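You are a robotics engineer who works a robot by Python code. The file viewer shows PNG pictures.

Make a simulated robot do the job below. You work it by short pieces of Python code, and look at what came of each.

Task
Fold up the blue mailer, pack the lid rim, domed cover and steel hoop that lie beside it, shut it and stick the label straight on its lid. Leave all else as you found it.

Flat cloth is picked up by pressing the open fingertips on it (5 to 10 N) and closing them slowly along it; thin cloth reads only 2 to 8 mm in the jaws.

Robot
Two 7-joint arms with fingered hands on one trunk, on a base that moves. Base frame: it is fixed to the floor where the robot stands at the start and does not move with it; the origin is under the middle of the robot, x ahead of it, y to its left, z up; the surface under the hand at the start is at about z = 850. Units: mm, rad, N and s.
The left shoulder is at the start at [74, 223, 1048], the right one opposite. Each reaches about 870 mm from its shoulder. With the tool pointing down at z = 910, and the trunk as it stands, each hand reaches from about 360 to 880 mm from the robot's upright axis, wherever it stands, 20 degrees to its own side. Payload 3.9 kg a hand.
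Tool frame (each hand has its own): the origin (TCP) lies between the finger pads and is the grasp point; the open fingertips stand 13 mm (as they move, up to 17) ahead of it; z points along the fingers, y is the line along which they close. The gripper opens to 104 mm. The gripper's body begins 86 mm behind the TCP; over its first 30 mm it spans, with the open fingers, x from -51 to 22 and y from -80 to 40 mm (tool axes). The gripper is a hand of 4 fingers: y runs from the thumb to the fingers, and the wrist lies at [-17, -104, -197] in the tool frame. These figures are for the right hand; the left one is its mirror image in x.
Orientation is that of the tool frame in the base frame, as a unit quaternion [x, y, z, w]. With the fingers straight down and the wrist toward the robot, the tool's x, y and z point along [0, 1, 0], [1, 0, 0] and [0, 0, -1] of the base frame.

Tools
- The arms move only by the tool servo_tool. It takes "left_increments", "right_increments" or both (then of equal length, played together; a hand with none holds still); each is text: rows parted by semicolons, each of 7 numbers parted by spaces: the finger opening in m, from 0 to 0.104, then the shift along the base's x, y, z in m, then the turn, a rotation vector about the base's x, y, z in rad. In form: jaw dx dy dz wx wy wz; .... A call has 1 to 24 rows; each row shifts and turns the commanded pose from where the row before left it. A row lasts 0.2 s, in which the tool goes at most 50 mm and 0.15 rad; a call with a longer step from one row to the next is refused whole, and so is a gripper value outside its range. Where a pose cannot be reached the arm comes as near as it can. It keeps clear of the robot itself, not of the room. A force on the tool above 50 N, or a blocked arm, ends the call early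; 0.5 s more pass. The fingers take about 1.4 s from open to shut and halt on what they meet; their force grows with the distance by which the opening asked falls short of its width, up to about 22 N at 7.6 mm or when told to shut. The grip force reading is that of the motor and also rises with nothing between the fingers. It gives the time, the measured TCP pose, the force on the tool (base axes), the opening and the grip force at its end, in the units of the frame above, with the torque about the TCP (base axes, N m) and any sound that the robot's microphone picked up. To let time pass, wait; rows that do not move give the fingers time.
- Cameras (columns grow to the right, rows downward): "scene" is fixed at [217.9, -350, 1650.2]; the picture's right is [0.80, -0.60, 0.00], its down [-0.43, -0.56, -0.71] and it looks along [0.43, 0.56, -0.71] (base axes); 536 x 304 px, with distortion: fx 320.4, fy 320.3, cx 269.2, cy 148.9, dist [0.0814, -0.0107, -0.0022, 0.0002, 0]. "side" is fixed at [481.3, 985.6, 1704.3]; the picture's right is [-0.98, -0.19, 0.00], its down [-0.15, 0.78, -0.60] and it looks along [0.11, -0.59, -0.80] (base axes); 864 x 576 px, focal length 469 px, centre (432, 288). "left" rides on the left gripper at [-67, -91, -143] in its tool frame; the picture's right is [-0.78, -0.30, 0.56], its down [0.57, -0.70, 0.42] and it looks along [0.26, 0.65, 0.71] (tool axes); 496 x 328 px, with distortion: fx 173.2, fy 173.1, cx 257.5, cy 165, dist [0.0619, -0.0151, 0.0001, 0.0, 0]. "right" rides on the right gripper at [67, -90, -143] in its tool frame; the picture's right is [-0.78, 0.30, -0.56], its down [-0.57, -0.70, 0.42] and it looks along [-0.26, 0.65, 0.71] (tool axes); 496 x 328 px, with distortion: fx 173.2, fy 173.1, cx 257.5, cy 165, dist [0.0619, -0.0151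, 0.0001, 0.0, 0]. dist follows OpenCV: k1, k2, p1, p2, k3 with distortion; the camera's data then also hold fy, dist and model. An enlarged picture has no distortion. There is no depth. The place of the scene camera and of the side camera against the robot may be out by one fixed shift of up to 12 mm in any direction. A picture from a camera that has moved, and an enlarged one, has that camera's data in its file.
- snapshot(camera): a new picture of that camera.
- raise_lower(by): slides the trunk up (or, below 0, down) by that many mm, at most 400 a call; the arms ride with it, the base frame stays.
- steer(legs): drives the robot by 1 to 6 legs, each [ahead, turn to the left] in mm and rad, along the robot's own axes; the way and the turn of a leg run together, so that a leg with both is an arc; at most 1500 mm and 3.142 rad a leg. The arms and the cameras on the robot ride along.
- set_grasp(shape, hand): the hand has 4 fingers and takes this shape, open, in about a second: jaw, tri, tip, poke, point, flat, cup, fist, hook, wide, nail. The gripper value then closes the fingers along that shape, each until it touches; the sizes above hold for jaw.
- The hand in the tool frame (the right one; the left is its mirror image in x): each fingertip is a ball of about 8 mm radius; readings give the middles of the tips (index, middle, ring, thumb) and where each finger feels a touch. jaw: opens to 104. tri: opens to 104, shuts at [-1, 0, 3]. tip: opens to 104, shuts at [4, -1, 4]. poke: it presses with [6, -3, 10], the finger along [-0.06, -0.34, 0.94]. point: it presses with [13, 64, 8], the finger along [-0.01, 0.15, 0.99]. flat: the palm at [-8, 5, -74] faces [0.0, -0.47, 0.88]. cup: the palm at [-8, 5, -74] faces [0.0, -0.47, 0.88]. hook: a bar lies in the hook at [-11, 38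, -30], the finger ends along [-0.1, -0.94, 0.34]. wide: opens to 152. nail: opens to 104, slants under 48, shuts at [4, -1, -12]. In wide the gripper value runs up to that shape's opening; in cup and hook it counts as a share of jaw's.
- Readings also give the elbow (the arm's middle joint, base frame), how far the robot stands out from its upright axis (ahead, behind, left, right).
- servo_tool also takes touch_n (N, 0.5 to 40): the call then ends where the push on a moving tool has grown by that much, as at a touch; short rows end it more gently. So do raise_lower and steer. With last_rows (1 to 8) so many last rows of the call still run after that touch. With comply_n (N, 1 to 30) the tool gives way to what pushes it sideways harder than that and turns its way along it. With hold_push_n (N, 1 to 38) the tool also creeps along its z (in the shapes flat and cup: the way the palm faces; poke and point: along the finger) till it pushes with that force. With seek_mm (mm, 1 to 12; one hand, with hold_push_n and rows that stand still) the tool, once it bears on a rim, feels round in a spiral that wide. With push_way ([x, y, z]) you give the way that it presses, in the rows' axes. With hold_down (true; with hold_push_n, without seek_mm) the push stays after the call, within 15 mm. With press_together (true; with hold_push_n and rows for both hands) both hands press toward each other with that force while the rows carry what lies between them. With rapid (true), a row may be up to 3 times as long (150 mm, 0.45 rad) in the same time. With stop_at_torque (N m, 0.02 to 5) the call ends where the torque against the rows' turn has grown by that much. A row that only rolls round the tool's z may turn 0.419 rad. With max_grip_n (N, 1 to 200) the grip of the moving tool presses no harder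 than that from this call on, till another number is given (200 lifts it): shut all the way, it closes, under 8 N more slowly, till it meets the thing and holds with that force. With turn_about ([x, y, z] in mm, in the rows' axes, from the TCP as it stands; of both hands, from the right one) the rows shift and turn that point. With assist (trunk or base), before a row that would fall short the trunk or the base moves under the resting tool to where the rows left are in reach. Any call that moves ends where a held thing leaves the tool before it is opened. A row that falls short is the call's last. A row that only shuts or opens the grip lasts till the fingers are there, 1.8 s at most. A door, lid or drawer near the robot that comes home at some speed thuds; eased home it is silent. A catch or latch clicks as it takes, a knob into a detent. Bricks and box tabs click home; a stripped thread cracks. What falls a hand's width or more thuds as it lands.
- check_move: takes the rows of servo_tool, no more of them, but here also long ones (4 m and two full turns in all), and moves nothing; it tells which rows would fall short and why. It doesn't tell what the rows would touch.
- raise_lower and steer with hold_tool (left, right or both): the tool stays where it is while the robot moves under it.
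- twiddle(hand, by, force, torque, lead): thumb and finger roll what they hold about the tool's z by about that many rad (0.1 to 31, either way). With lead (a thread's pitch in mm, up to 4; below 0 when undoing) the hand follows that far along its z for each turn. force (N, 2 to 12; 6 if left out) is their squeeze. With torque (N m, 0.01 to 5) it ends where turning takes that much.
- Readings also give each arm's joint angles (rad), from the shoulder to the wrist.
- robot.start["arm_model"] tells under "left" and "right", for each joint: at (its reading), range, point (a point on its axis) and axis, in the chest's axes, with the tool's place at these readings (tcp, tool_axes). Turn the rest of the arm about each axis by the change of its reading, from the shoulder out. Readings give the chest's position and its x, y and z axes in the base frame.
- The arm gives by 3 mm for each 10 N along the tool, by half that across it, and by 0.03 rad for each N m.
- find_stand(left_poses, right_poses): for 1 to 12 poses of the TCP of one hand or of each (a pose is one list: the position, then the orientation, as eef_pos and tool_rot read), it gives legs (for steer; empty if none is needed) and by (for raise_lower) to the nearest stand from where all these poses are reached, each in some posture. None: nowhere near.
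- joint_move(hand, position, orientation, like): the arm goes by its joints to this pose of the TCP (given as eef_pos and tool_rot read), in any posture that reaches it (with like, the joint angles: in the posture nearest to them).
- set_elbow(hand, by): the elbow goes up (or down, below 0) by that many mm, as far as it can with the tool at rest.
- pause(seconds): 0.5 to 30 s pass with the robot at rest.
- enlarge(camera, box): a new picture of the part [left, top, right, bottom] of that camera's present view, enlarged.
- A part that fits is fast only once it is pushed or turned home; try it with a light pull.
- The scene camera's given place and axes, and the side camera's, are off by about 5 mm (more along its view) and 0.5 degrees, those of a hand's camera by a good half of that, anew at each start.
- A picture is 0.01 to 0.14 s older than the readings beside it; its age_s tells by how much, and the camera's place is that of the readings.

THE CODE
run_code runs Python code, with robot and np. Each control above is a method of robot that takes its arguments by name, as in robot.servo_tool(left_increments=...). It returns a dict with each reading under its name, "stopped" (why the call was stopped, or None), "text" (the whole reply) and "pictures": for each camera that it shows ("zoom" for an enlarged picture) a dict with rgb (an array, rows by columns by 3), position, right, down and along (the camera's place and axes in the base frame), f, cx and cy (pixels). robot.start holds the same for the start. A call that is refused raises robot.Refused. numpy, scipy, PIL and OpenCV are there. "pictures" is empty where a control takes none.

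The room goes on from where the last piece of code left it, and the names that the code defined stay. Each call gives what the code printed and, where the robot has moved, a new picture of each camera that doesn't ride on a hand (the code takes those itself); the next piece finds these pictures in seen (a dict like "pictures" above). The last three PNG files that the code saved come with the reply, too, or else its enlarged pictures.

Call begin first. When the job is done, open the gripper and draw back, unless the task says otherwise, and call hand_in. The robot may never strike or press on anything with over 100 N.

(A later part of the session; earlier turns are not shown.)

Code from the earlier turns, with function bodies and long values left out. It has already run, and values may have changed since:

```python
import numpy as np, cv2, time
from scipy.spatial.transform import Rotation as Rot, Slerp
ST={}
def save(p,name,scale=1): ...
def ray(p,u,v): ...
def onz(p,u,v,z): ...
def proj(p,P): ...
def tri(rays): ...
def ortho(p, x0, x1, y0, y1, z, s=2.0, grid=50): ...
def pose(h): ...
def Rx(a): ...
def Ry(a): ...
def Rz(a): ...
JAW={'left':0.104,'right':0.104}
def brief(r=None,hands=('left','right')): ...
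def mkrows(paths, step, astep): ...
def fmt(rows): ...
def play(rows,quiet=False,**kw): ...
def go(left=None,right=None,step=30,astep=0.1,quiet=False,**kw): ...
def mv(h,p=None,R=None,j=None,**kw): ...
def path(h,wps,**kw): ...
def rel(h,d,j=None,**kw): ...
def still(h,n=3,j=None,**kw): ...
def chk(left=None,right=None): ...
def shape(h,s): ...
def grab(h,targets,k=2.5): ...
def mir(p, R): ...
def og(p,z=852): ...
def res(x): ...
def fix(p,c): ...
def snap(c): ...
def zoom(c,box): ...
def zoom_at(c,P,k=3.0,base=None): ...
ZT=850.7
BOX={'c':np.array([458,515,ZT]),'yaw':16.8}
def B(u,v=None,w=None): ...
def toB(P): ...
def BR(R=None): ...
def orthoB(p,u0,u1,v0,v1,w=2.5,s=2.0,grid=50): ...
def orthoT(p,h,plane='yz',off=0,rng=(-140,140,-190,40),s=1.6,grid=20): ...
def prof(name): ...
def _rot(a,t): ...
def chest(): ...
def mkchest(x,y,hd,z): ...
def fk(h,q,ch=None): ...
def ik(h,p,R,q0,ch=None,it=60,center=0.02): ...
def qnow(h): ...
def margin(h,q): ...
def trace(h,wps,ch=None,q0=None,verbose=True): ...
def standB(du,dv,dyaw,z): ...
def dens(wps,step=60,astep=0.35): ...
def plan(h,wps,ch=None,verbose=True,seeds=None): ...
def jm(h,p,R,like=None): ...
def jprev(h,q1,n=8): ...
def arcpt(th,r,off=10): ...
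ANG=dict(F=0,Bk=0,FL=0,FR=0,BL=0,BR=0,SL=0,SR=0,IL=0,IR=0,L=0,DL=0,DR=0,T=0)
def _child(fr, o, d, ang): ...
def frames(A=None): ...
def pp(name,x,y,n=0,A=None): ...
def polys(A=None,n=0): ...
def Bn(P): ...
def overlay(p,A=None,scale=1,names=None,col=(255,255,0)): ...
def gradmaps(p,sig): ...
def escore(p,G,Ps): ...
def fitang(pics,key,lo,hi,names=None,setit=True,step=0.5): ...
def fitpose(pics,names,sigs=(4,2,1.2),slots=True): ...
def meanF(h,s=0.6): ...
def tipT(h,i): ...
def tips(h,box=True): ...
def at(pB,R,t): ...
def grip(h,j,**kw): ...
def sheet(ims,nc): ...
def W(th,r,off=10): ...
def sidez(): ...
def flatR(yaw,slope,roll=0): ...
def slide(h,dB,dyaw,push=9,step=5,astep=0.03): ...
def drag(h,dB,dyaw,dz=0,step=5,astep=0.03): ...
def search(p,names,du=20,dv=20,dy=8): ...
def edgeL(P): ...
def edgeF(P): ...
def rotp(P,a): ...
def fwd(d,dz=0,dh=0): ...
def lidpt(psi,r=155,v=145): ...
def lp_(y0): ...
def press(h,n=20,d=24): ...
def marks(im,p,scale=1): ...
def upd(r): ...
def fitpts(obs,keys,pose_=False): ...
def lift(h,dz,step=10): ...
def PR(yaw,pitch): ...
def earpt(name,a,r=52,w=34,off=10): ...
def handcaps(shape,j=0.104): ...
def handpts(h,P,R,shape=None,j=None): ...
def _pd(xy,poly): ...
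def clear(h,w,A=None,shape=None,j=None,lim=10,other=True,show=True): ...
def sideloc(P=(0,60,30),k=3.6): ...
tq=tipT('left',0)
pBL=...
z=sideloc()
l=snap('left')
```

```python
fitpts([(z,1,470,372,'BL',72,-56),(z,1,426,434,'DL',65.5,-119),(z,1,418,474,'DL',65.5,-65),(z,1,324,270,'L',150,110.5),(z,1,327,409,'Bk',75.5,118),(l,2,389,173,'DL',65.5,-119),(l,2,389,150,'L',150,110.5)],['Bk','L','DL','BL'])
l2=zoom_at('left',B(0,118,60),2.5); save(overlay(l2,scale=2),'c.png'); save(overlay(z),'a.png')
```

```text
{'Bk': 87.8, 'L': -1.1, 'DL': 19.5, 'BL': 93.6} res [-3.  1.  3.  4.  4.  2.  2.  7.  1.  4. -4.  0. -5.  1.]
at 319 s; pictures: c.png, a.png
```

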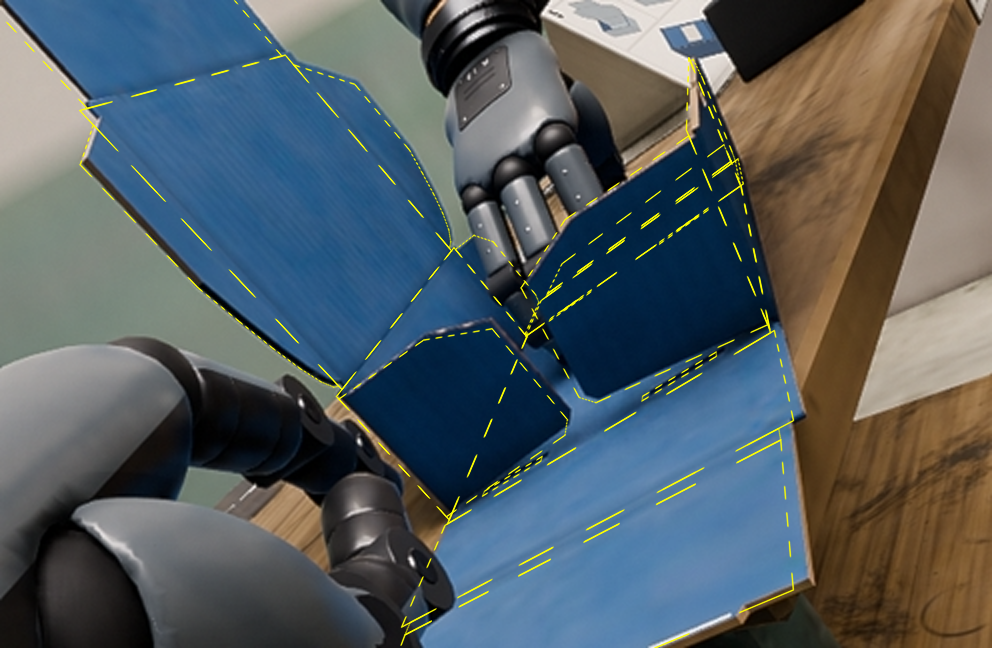

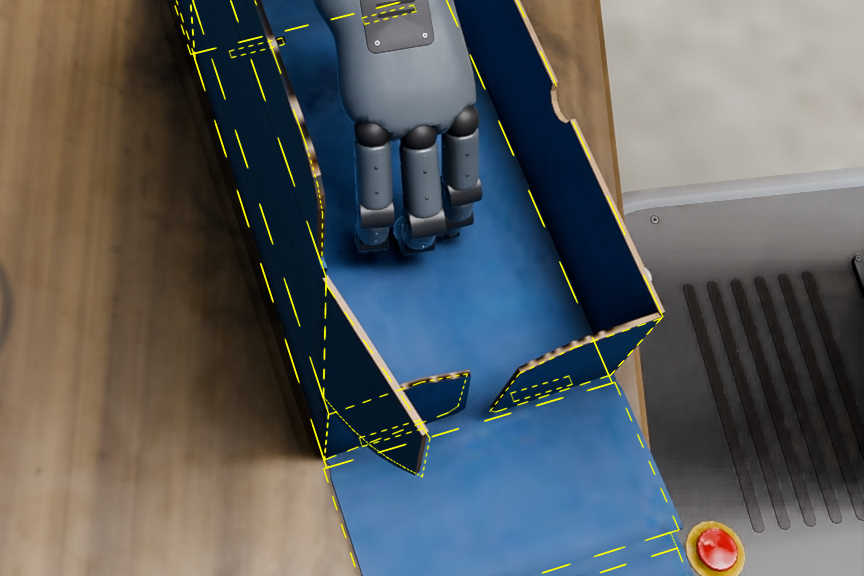

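```python
def check(h,pth,As=None,shape_=None,**kw):
    for i,w in enumerate(pth): clear(h,w,As[i] if As else None,shape_,**kw)
    t=chk(**{h:pth}); print(t.split('\n')[0]); return t.startswith('every')
lift('right',25)
pr=[(B(-20,-60,60),BR(Rz(85)),0.08),(B(-20,-260,110),BR(Rz(80)),0.08),(B(-20,-300,120),BR(Rz(75)*Ry(-15)),0.08)]
if check('right',pr): path('right',pr,step=25)
shape('right','point'); shape('left','jaw')
pl=[(B(-10,270,130),BR(Rz(-80)),0.08),(B(-20,25,120),BR(Rz(-85)),0.08),(B(-20,25,28),BR(Rz(-85)),0.08)]
if check('left',pl): path('left',pl,step=25); press('left',22)
tr=tipT('right',0); print(tr)
pFR=[at((-60,-270,70),PR(65,30),tr),at((-110,-235,50),PR(58,30),tr),at((-108,-188,34),PR(55,30),tr)]+[at(earpt('FR',a,r,32),PR(y,30),tr) for a,r,y in [(-14,52,55),(15,52,58),(40,49,65),(65,45,72),(90,43,80),(115,49,85),(134,57,85)]]
check('right',pFR,[{'FR':a} for a in [0,0,0,0,15,40,65,90,115,131]])
```

```text
clear
     clear
     clear
every row is in reach
  right pos [574.3 308.9 968.8] F [-0.3, 0.1, 0.7] T [0.02, -0.01, 0.0] w 81.4 gf 0.0
     clear
     clear
     clear
every row is in reach
  left pos [428.  598.  879.3] F [-0.1, -0.1, -0.3] T [0.0, -0.03, 0.01] w 81.4 gf 0.1
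  left pos [428.3 595.6 865.5] F [-2.7, 1.3, 22.6] T [-0.17, -0.21, 0.02] w 76.9 gf 0.0
[[-29.0, -27.0, 11.0], [-6.0, -23.0, 12.0], [17.0, -24.0, 15.0], [-26.0, 71.0, 12.0]]
[13.7 62.5  0.8]
     disp/wrist:-13 disp/cam:-8
     disp/wrist:-23
     disp/wrist:-9
     disp/wrist:5 FR/index_tip:7
     disp/wrist:-15 FR/index_tip:-4 FR/index:2
     disp/wrist:-15 FR/index_tip:-3 FR/index:6
     FR/index_tip:-1 FR/index:9 disp/wrist:9
     FR/index_tip:1
     FR/index_tip:3
     FR/index_tip:1 FR/index:10
every row is in reach
at 336 s; pictures: scene, side
```

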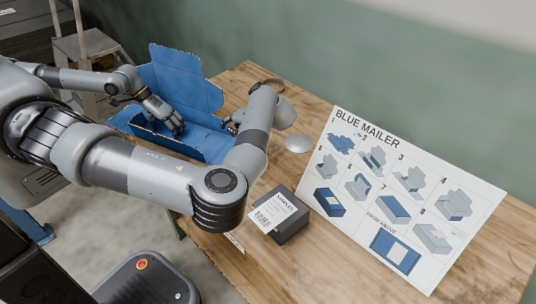

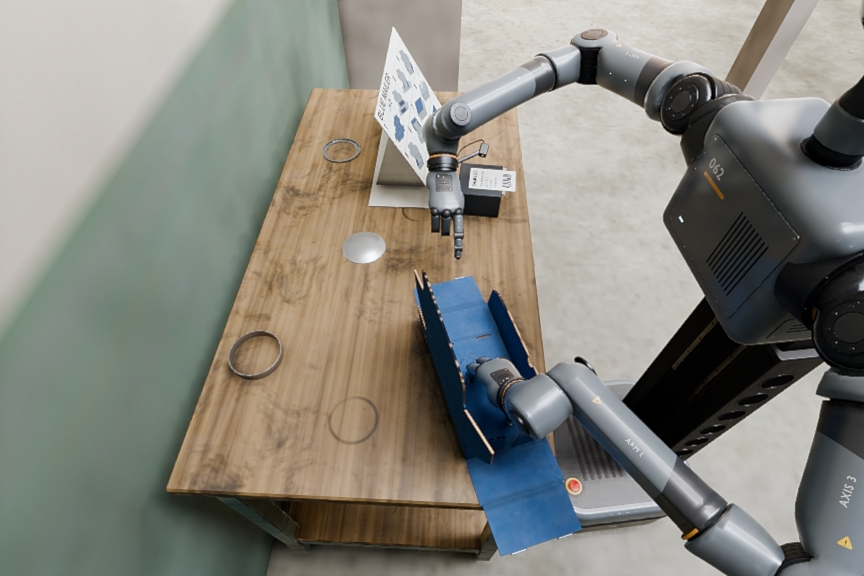

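```python
d1=zoom('side',[440,150,530,225]); d2=zoom('scene',[235,175,325,255]); d3=zoom('side',[350,10,470,220])
save(d1,'a.png'); save(d2,'b.png',2); save(d3,'c.png')
```

```text
at 336 s; pictures: a.png, b.png, c.png
```

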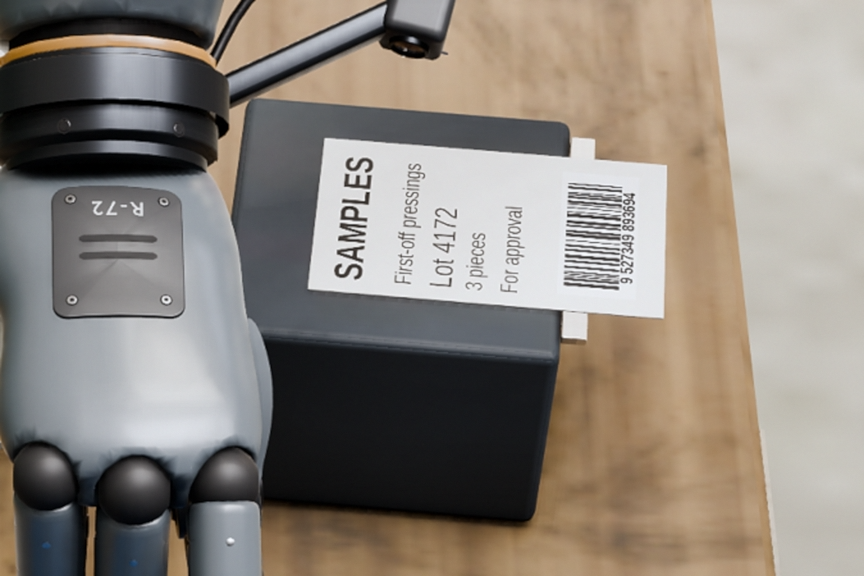

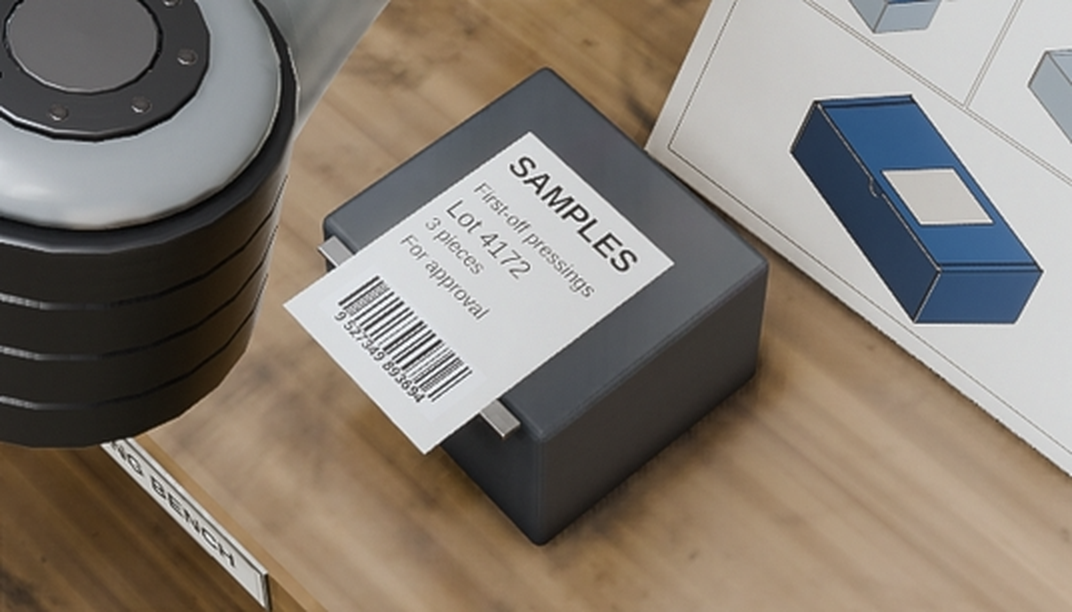

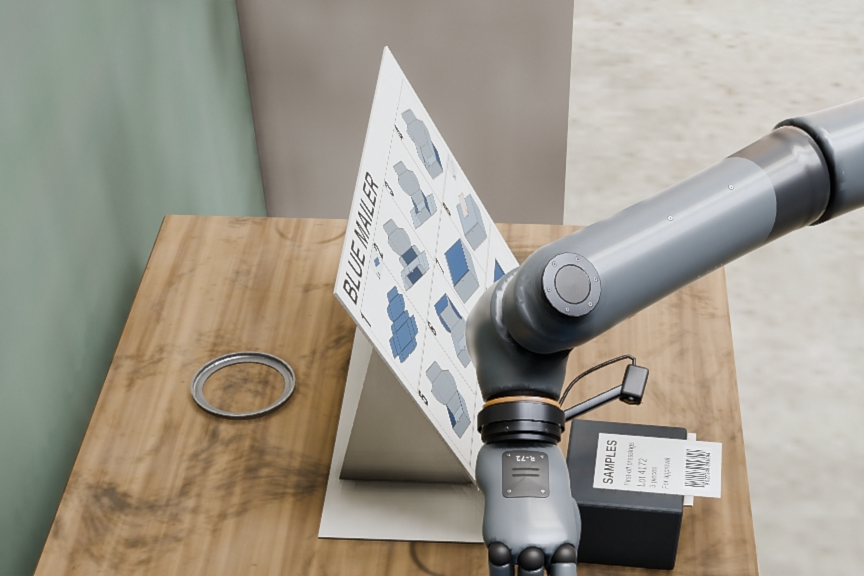

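```python
def T2(a,b): 
    P,e=tri([ray(d1,*a),ray(d2,b[0]/2-.25,b[1]/2-.25)]); return P,e
LAB=[]
for n,a,b in [('top-left',(307.5,289),(529,131)),('top-right',(324,138),(674,263)),('bot-right',(667,165),(424,455)),('bot-left',(664,318),(283,305))]:
    P,e=T2(a,b); LAB.append(P); print(n,P,np.round(e,1))
LAB=np.array(LAB); print([np.linalg.norm(LAB[i]-LAB[(i+1)%4]) for i in range(4)])
for n,a,b in [('box front-left',(558,352),(324,217)),('box front-right',(570,123),(542,438)),('box back-right',(247,100),(767,260)),('bar left',(588,340),(318,248))]: print(n,*T2(a,b))
sc=snap('scene')
CT1=tri([ray(d3,334,293),ray(sc,334.5,105)]); CT2=tri([ray(d3,386,46),ray(sc,506.5,193)]); print(CT1,CT2, onz(sc,428,296,ZT), onz(d2,645/2,149/2,ZT+2), onz(d3,318,538,ZT), onz(d3,243,385,ZT+8))
```

```text
top-left [558.8  90.6 926.5] [0. 0.]
top-right [563.8  14.9 926.3] [0.1 0.1]
bot-right [449.7   6.9 926.3] [0.2 0.2]
bot-left [444.9  82.6 926.6] [0.3 0.3]
[np.float64(75.87269283995744), np.float64(114.30536411502271), np.float64(75.85258419275696), np.float64(114.17353955819215)]
box front-left [477.  104.5 926.3] [0.4493501825997416, 0.4493501825997512]
box front-right [484.2 -10.7 924.9] [0.9064927847061537, 0.9064927847062391]
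box back-right [592.   -2.5 923.9] [0.21593758162328353, 0.21593758162325327]
bar left [468.1  95.7 925.1] [0.5374039655011413, 0.5374039655010422]
(array([ 772.6,  121.2, 1114.9]), [1.8735159669462054, 1.8735159669460002]) (array([ 830.3, -294. , 1113.9]), [0.4283718074998444, 0.42837180749967196]) [ 688.  -314.6  850.7] [625.9  99.5 852.7] [814.  125.2 850.7] [948.9 -75.  858.7]
at 336 s; pictures: none, as the robot has not moved
```

```python
src=open('lib7.py').read().replace("    if other is not False:","""    add('disp',np.hypot(_pd(pts[:,:2],DISP),np.maximum(0,pts[:,2]-927))-rs)
    l=pts-CARD0; add('card',np.hypot(_pd(np.stack([l@CX,l@CY],1),np.array([(0,0),(420,0),(420,305),(0,305.)])),l@np.cross(CX,CY))-rs-3)
    if other is not False:""")
src+='''
DISP=np.array([(443,103),(450,-13),(594,-4),(587,114.)]); CARD0=np.array([626,100,852.]); CX=np.array([60,-415,0.]); CX/=np.linalg.norm(CX); CY=np.array([147,21,263.]); CY-=CX*(CX@CY); CY/=np.linalg.norm(CY)
OBST[:]=[('dome',np.array([793,268.]),53,ZT+18),('hoop',np.array([935,598.]),55,ZT+25)]
'''
open('lib7.py','w').write(src); exec(src)
ok=check('right',pFR,[{'FR':a} for a in [0,0,0,0,15,40,65,90,115,131]],lim=20)
print([toB(o[2][3]).round(0) for o in trace('right',pFR,verbose=False)])
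```

```text
clear
     disp/wrist:8
     disp/wrist:3 FR/index_tip:16
     FR/index_tip:7 FR/index:11 disp/wrist:11
     FR/index_tip:-4 FR/index:2 disp/wrist:13 SR/index_tip:18
     FR/index_tip:-3 FR/index:6 SR/index_tip:18 IR/middle:19 IR/thumb:19
     FR/index_tip:-1 FR/index:9 SR/index_tip:18 PR/thumb:18 IR/thumb:18 SR/thumb:19 PR/thumb_tip:19 IR/thumb_tip:19 IR/middle:19
     FR/index_tip:1 FR/index:12 SR/index_tip:18 SR/thumb:18 base/index_tip:19 SR/thumb_tip:19 SR/middle:19 PR/middle:19 PR/thumb:20 IR/middle:20
     FR/index_tip:3 FR/index:13 base/index_tip:18 SR/thumb:18 SR/thumb_tip:19 SR/middle:19
     FR/index_tip:1 FR/index:10 base/index_tip:18 SR/thumb:18 SR/thumb_tip:19 SR/middle:19
every row is in reach
[array([-459., -481.,  291.]), array([-535., -458.,  280.]), array([-545., -440.,  258.]), array([-540., -433.,  244.]), array([-512., -428.,  223.]), array([-470., -422.,  204.]), array([-431., -412.,  191.]), array([-391., -402.,  186.]), array([-364., -390.,  183.]), array([-364., -384.,  178.])]
at 336 s; pictures: scene, side
```

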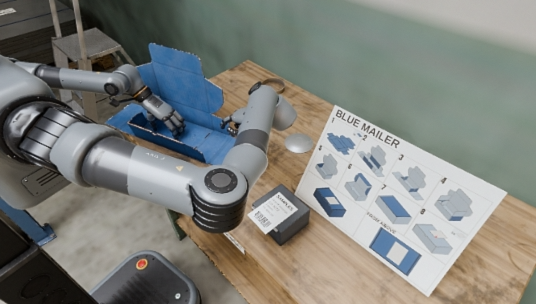

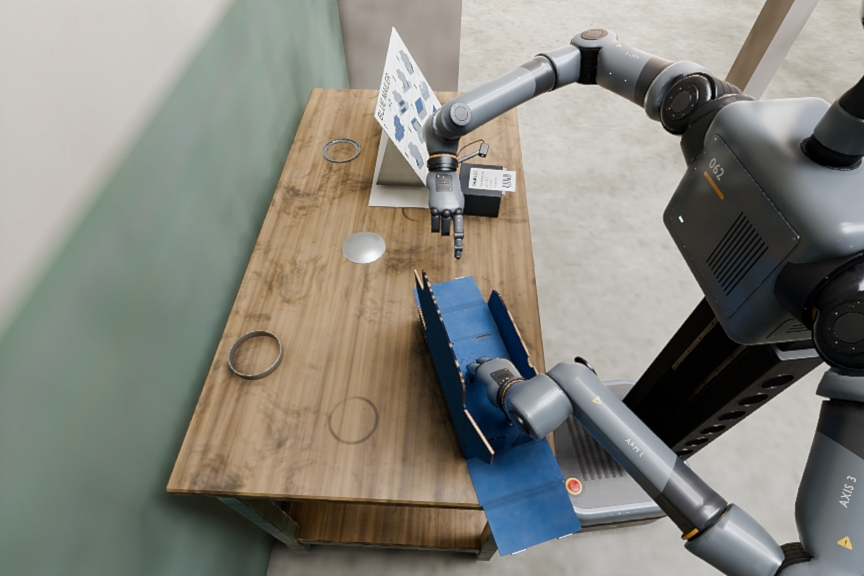

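```python
PP=17
pFR=[at((-60,-270,80),PR(65,PP),tr),at((-112,-235,55),PR(58,PP),tr),at((-110,-188,34),PR(55,PP),tr)]+[at(earpt('FR',a,r,32),PR(y,p_),tr) for a,r,y,p_ in [(-16,52,55,PP),(15,52,58,PP),(40,49,65,20),(65,44,72,24),(90,41,80,28),(115,48,85,30),(134,57,85,30)]]
ok=check('right',pFR,[{'FR':a} for a in [0,0,0,0,15,40,65,90,115,131]],lim=15)
if ok:
    path('right',pFR[:3],step=22); path('right',pFR[3:8],step=7); print(meanF('right'),tips('right')[0])
    path('right',pFR[8:],step=6); print(meanF('right'),tips('right')[0])
    path('right',[at(earpt('FR',a,r,32),PR(y,p_),tr) for a,r,y,p_ in [(115,53,85,30),(90,52,80,28),(65,52,78,22)]],step=10)
    mv('right',*at((0,-240,70),PR(80,PP),tr),step=25); upd(robot.pause(seconds=0.6))
    z=sideloc((0,-90,40),4); l=zoom_at('right',B(0,-118,40),2.2); ANG['FR']=88; save(overlay(z),'a.png'); save(overlay(l,scale=2),'c.png')
```

```text
clear
     clear
     clear
     FR/index_tip:9 FR/index:11
     FR/index_tip:-4 FR/index:0
     FR/index_tip:-2 FR/index:4
     FR/index_tip:0 FR/index:8
     FR/index_tip:1 FR/index:12
     FR/index_tip:3 FR/index:13
     FR/index_tip:1 FR/index:10
every row is in reach
  right pos [448.5 307.  863.6] F [0.2, 0.1, -0.3] T [0.01, 0.04, 0.0] w 96.0 gf 0.1
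  right pos [511.  405.5 856.4] F [-0.5, -0.9, -0.2] T [0.03, -0.01, -0.01] w 96.0 gf 0.1
(array([-0.1, -0.9, -0. ]), [[16.7, 65.8, 6.4], None, None, None]) [ -36.4 -131.3   33.3]
  right pos [502.1 450.2 853.8] F [1.5, -0.2, 0.8] T [0.04, 0.02, 0.0] w 96.0 gf 0.1
(array([ 0.4, -0.8,  0. ]), [[17.6, 68.7, 5.8], None, None, None]) [-27.9 -87.4  33.2]
  right pos [521.3 384.8 858.6] F [0.1, -0.2, 0.2] T [-0.04, 0.0, -0.03] w 96.0 gf 0.1
  right pos [595.1 321.8 905. ] F [0.1, 0.4, -0.7] T [-0.03, 0.0, 0.0] w 96.0 gf 0.0
at 353 s; pictures: scene, side, a.png, c.png
```

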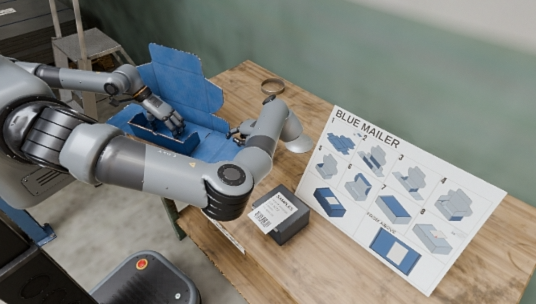

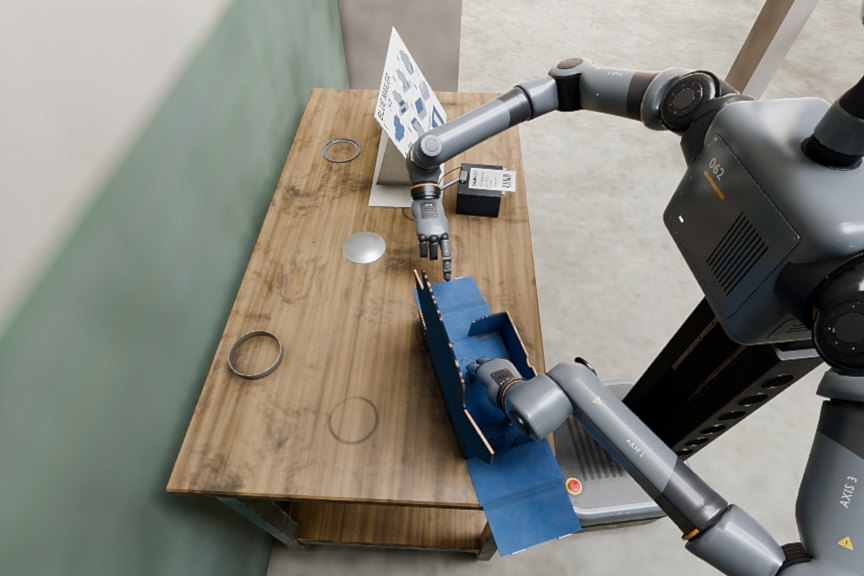

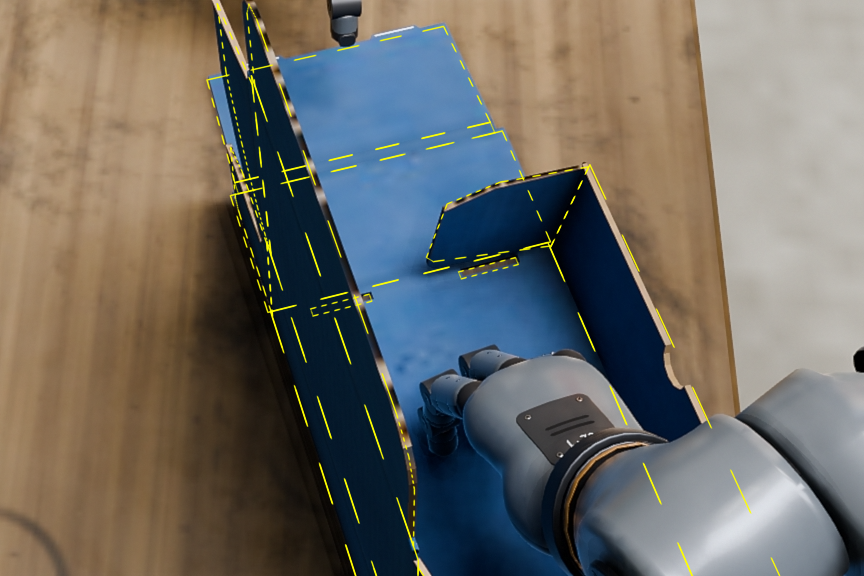

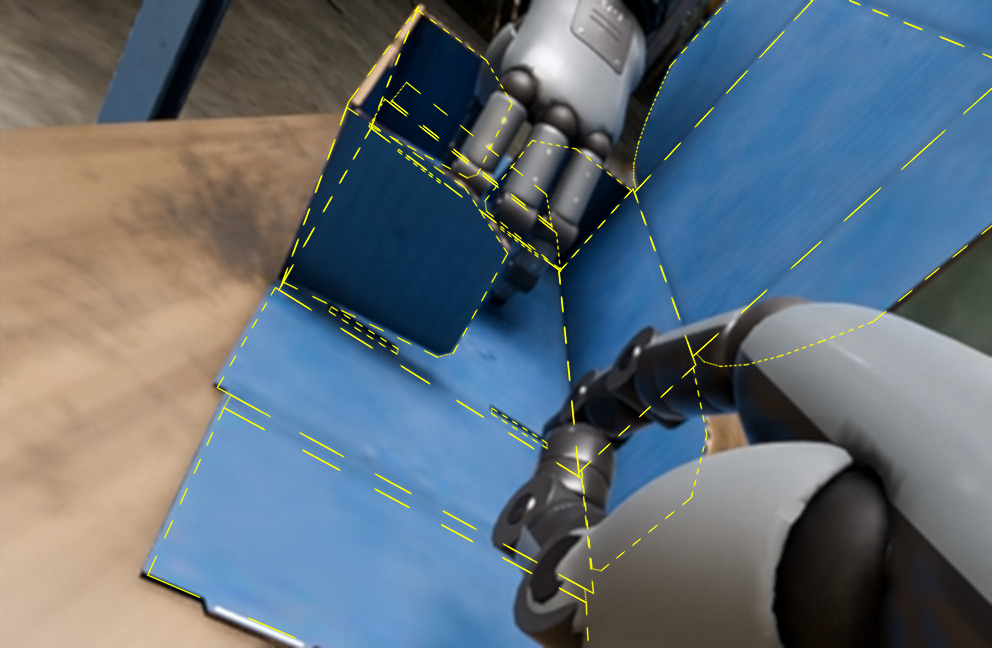

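```python
ANG['F']=82.5; tr=tipT('right',0)
pBR=[at((60,-225,55),PR(80,PP),tr),at((108,-220,50),PR(82,PP),tr),at((106,-182,34),PR(86,22),tr)]+[at(earpt('BR',a,r,32),PR(y,p_),tr) for a,r,y,p_ in [(-10,55,86,25),(15,52,85,27),(40,49,82,30),(65,45,76,30),(90,44,70,30),(115,50,66,30),(132,57,64,30)]]
ok=check('right',pBR,[{'BR':a} for a in [0,0,0,0,15,40,65,90,115,131]],lim=15)
print([ (o[2][5].round(0),o[2][3].round(0)) for o in trace('right',pBR[:3],verbose=False)])
```

```text
clear
     clear
     clear
     BR/index:7 BR/index_tip:8 BR/thumb_tip:15
     BR/index_tip:0 BR/index:1
     BR/index_tip:1 BR/index:6
     BR/index_tip:1 BR/index:10
     BR/index_tip:2 BR/index:12
     BR/index_tip:2 BR/index:13
     BR/index_tip:1 FR/thumb_tip:5 FR/thumb:11 BR/index:12 FR/index:13
every row is in reach
[(array([ 702.,  211., 1045.]), array([ 395.,   62., 1134.])), (array([ 750.,  240., 1040.]), array([ 427.,  132., 1130.])), (array([ 749.,  270., 1005.]), array([ 429.,  174., 1118.]))]
at 353 s; pictures: scene, side
```

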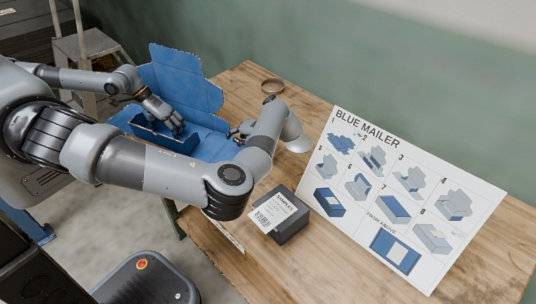

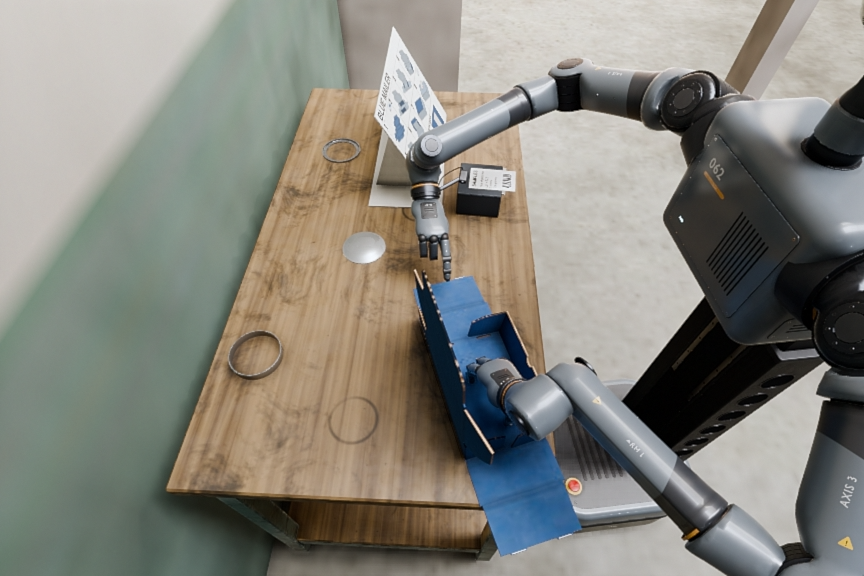

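```python
path('right',pBR[:3],step=20); path('right',pBR[3:8],step=7); print(meanF('right'),tips('right')[0])
path('right',pBR[8:],step=6); print(meanF('right'),tips('right')[0])
path('right',[at(earpt('BR',a,r,32),PR(y,p_),tr) for a,r,y,p_ in [(115,53,66,30),(90,52,70,30),(68,52,72,28)]],step=10)
mv('right',*at((0,-250,80),PR(80,PP),tr),step=25); upd(robot.pause(seconds=0.6))
z=sideloc((0,-90,40),4); l=zoom_at('right',B(20,-118,40),2.2); ANG['BR']=90; save(overlay(z),'a.png'); save(overlay(l,scale=2),'c.png')
```

```text
right pos [666.7 417.6 858.6] F [0.6, -0.4, 1.0] T [-0.01, 0.02, 0.0] w 96.0 gf 0.1
  right pos [563.4 433.3 854. ] F [-0.2, -0.8, -0.2] T [0.02, 0.01, -0.01] w 0.0 gf 0.1
(array([ 0.4, -1.2,  0.1]), [[17.1, 69.7, 6.0], None, None, None]) [  33.3 -128.1   34.7]
  right pos [535.2 465.7 852.1] F [0.3, -1.2, -0.6] T [0.06, -0.02, 0.03] w 96.2 gf 0.0
(array([ 0., -1.,  0.]), [[8.2, 69.8, 6.0], None, None, None]) [ 28.4 -87.1  32.6]
  right pos [572.3 416.1 852.5] F [0.8, -0.3, -0.3] T [0.03, 0.0, 0.0] w 0.0 gf 0.1
  right pos [599.  306.5 913.2] F [-0.1, -0.2, -0.2] T [0.04, -0.04, 0.0] w 0.0 gf 0.0
at 368 s; pictures: scene, side, a.png, c.png
```

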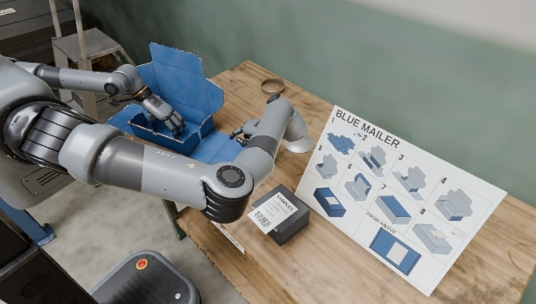

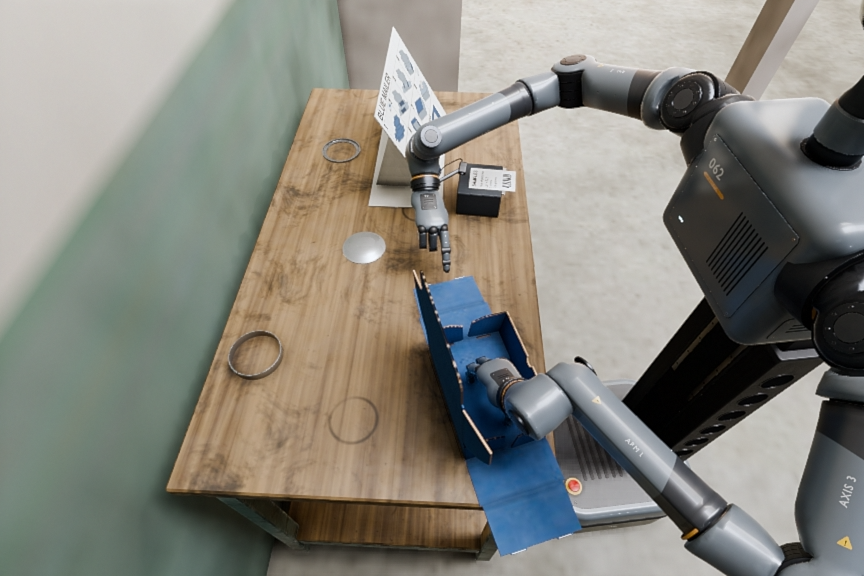

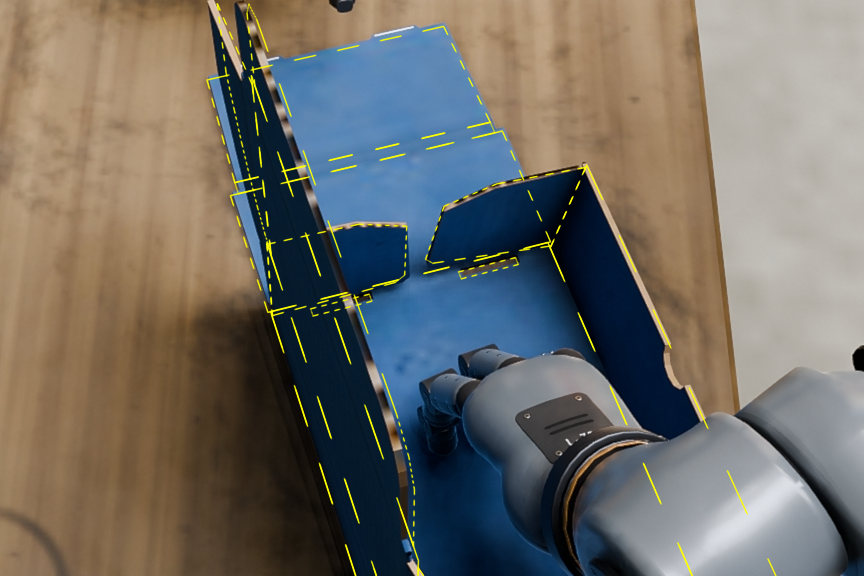

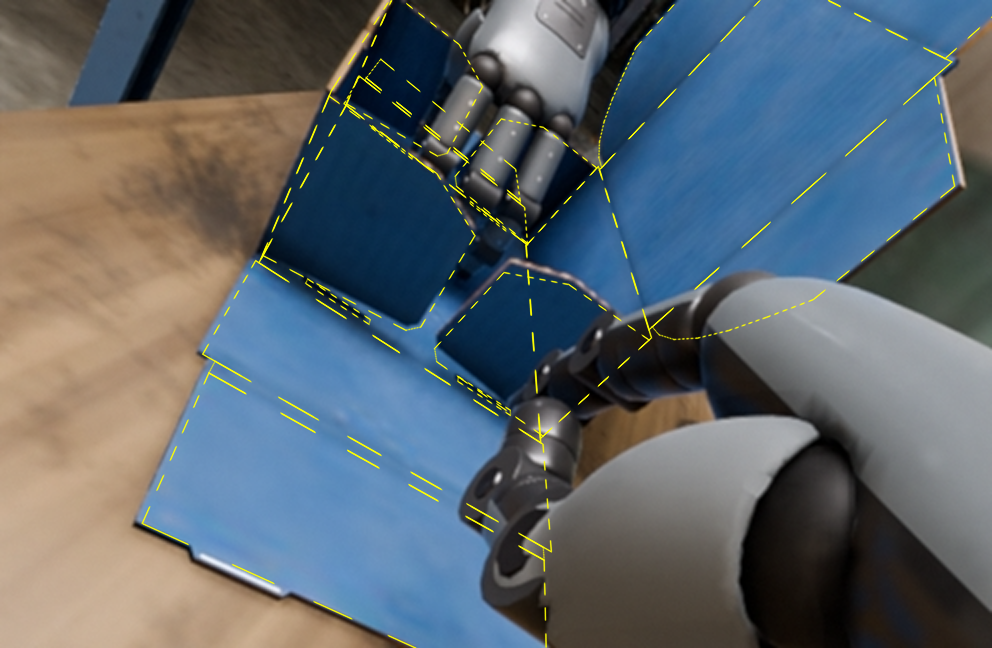

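```python
ANG.update(BR=91.5,Bk=87)
shape('right','nail'); grip('right',0.044); upd(robot.pause(seconds=0.5)); print(ST['right_fingertips']); tt=tipT('right',3)
RN=PR(90,5)
pn=[at((0,-295,70),RN,tt),at((0,-295,20),RN,tt)]
if check('right',pn,lim=15):
    path('right',pn,step=20)
    r=rel('right',[0,0,-16],step=2,touch_n=1.5); print(tips('right'),ST.get('right_touch'),ST['right_fingertips'])
    l=zoom_at('right',B(0,-280,3),3); save(marks(overlay(l,scale=2),l,2),'c.png'); z=sideloc((0,-270,10),6); save(marks(overlay(z),z),'a.png')
```

```text
[[10.5, 28.8, -10.4], [-11.2, -3.3, -46.2], [-29.9, -6.9, -54.2], [1.5, -31.3, -13.2]]
     clear
     table/thumb_tip:11 IR/index_tip:12 table/thumb:15
every row is in reach
  right pos [575.4 351.7 857.5] F [0.2, -0.1, 0.4] T [0.01, 0.0, -0.01] w 42.8 gf 0.0
STOPPED: stopped in row 8 (right hand): the force on the tool changed by as much as was asked; the commanded pose now lies on the row's line, as far along as the tool got
  * stopped in row 8 (right hand) : the force on the tool changed by as much as was asked; the commanded pose now lies on the row's line, as far along as the tool got
  right pos [577.1 351.2 850.2] F [-1.2, 0.6, 0.0] T [-0.01, -0.03, 0.01] w 42.9 gf 0.0
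[[  -7.9 -235.7   12.3]
 [  13.7 -270.8   45.3]
 [  32.4 -275.1   53. ]
 [   1.1 -295.9   10. ]] [None, None, None, [1.0, -31.5, -3.4]] [[10.5, 28.8, -10.4], [-11.2, -3.3, -46.2], [-29.9, -6.9, -54.2], [1.5, -31.3, -13.2]]
at 375 s; pictures: scene, side, c.png, a.png
```

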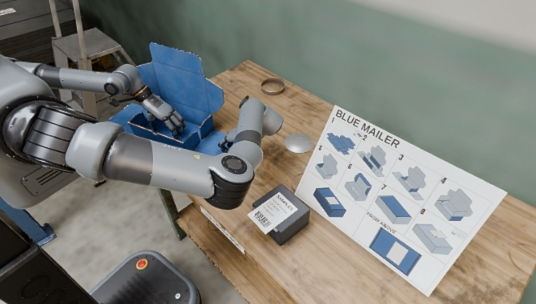

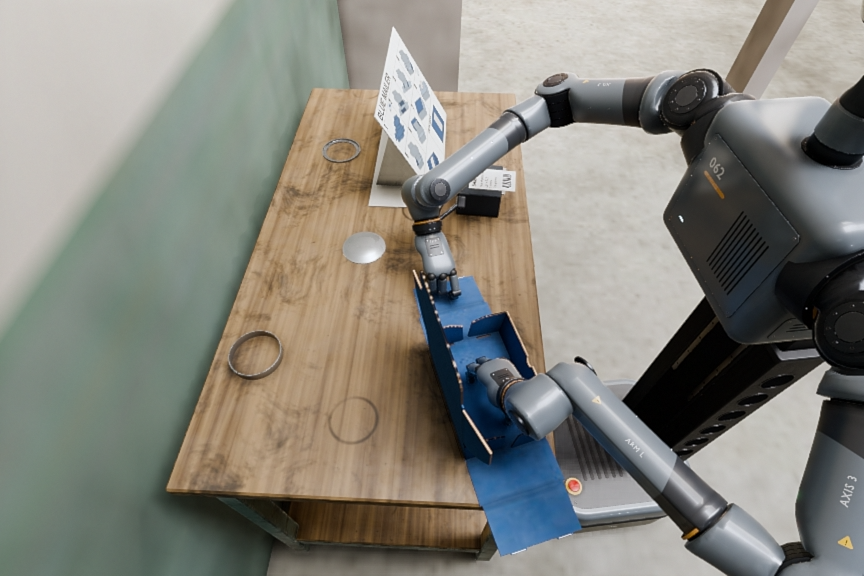

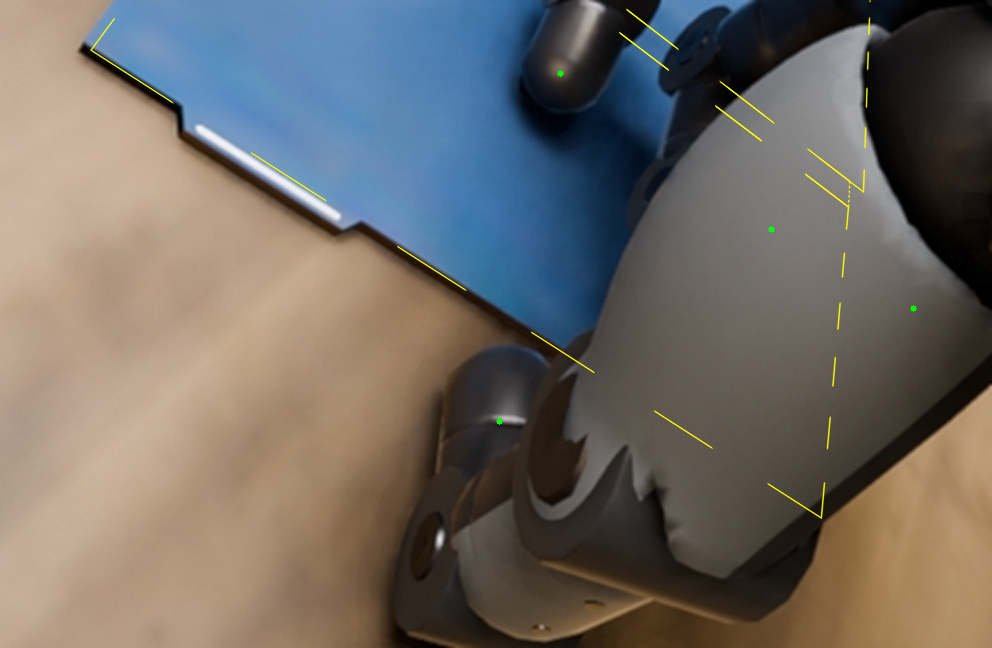

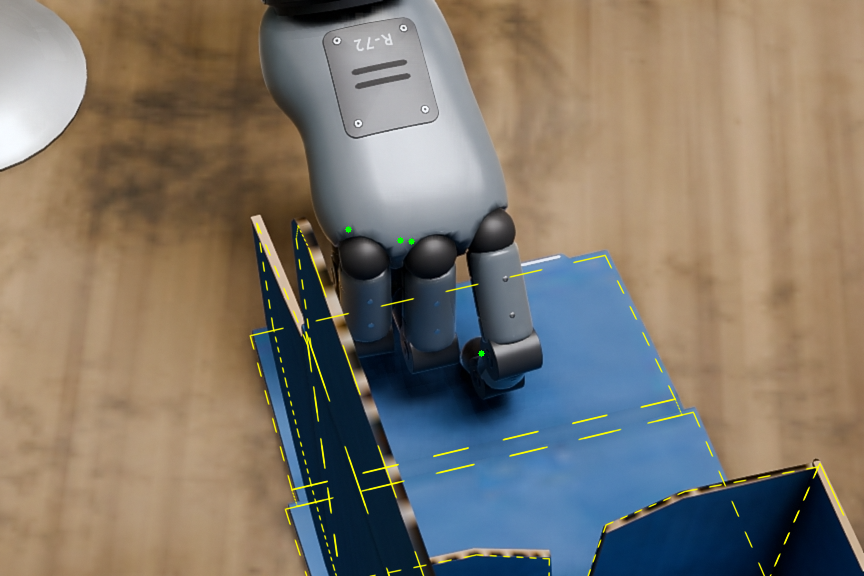

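```python
RN=PR(90,7.5); tt=tipT('right',3)
mv('right',*at((0,-292,9.3),RN,tt),step=2,quiet=True); print(meanF('right'),tips('right')[[0,3]])
vdir=Rz(BOX['yaw']).apply([0,1,0])
for i in range(3):
    rel('right',vdir*4,step=2,quiet=True); print(meanF('right'),tips('right')[3])
l=zoom_at('right',B(0,-280,3),3); save(marks(overlay(l,scale=2),l,2),'c.png')
```

```text
(array([-0.4, -0.2,  2.6]), [None, None, None, [2.5, -32.8, -5.5]]) [[  -9.  -231.    11.9]
 [   1.  -289.9    6.5]]
(array([ 0.4, -0.6,  2.2]), [None, None, None, [4.1, -35.0, -5.3]]) [   1.8 -287.9    6.7]
(array([ 0.1, -3. ,  2.1]), [None, None, None, [-2.4, -27.8, -5.4]]) [   0.8 -284.     7.6]
(array([ -1.2, -10.4,   4.9]), [None, None, None, [-3.8, -28.8, -4.3]]) [   0.4 -284.1    7.9]
at 381 s; pictures: scene, side, c.png
```

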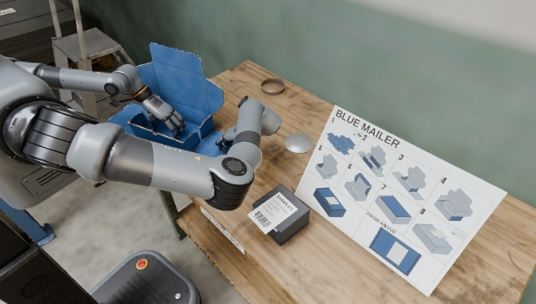

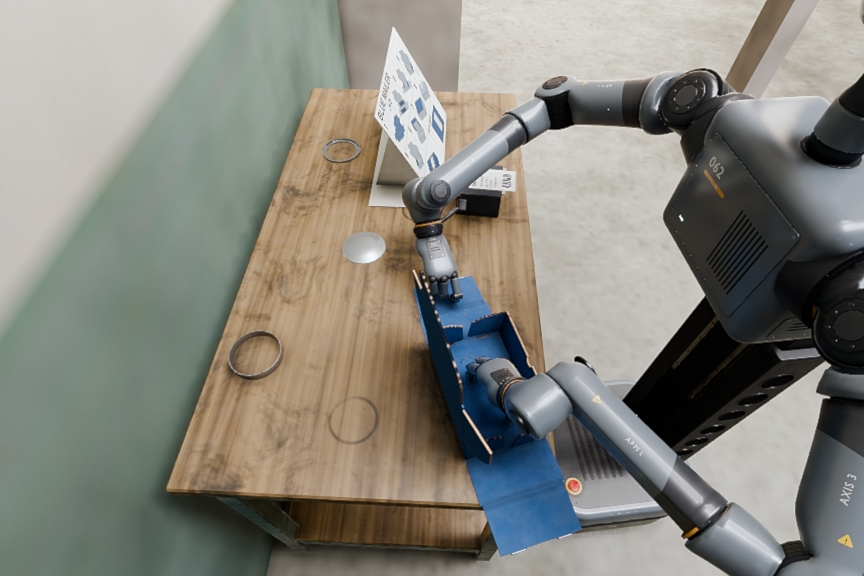

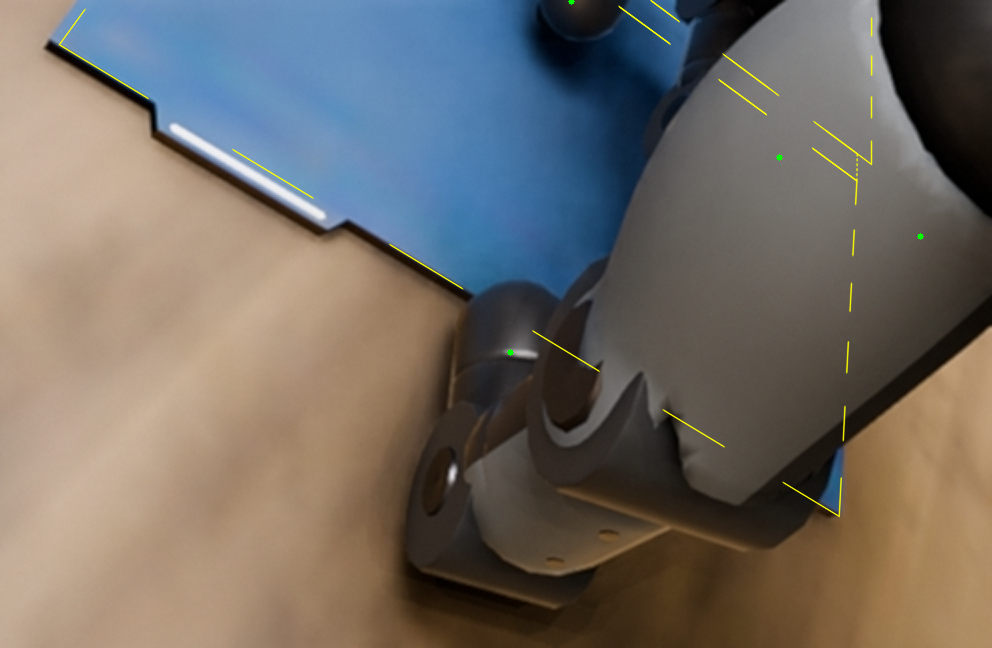

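```python
rel('right',-vdir*3+[0,0,1.2],step=2,quiet=True); print(meanF('right'),tips('right')[3])
udir=Rz(BOX['yaw']).apply([1,0,0])
state={'a':0.0}
def arcstep(da,dr,pitchk=0.3):
    # relative move of the thumb tip about the spine axis
    P,R=pose('right'); c=tips('right')[3]; rv=np.array([c[1]+200.3,c[2]-1.5]); r=np.linalg.norm(rv); t=np.arctan2(rv[1],-rv[0])+np.radians(da)
    c2=np.array([c[0],-200.3-(r+dr)*np.cos(t),1.5+(r+dr)*np.sin(t)])
    dR=Rot.from_rotvec(-udir*np.radians(da*pitchk)); T=B(c)
    dp=B(c2)+dR.apply(P-T)-P
    k=2; play({'right':[[JAW['right'],*(dp/k/1000),*(dR.as_rotvec()/k)]]*k},quiet=True); state['a']+=da
    F,tch=meanF('right',0.5); a=np.radians(state['a']); Fa=-F[1]*np.cos(a)+F[2]*np.sin(a); Fn=F[1]*np.sin(a)+F[2]*np.cos(a)
    print(round(state['a']),'r %.1f Fa %.1f Fn %.1f'%(r+dr,Fa,Fn),tch[3] if tch else None,tips('right')[3]); return Fa,tch
dr=0
for i in range(4):
    Fa,tch=arcstep(4,dr); dr=np.clip((Fa-3)/3,-1.2,1.2)
    if not tch: break
l=snap('right'); save(l,'c.png',2)
```

```text
(array([-1.4, -8.9,  2.1]), [None, None, None, [-2.2, -25.7, -5.0]]) [   0.8 -284.8    7.1]
4 r 84.7 Fa 7.2 Fn -0.6 [-4.7, -24.9, -4.3] [   1.4 -284.6   14.1]
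8 r 86.4 Fa 6.8 Fn -0.3 [-4.1, -24.4, -3.9] [   2.1 -285.5   20.4]
12 r 88.4 Fa 5.9 Fn -0.6 [-3.3, -23.9, -4.3] [  -0.3 -282.6   28.2]
16 r 87.5 Fa 5.6 Fn -0.6 [-3.8, -25.1, -5.3] [   1.2 -281.6   32.3]
at 388 s; pictures: scene, side, c.png
```

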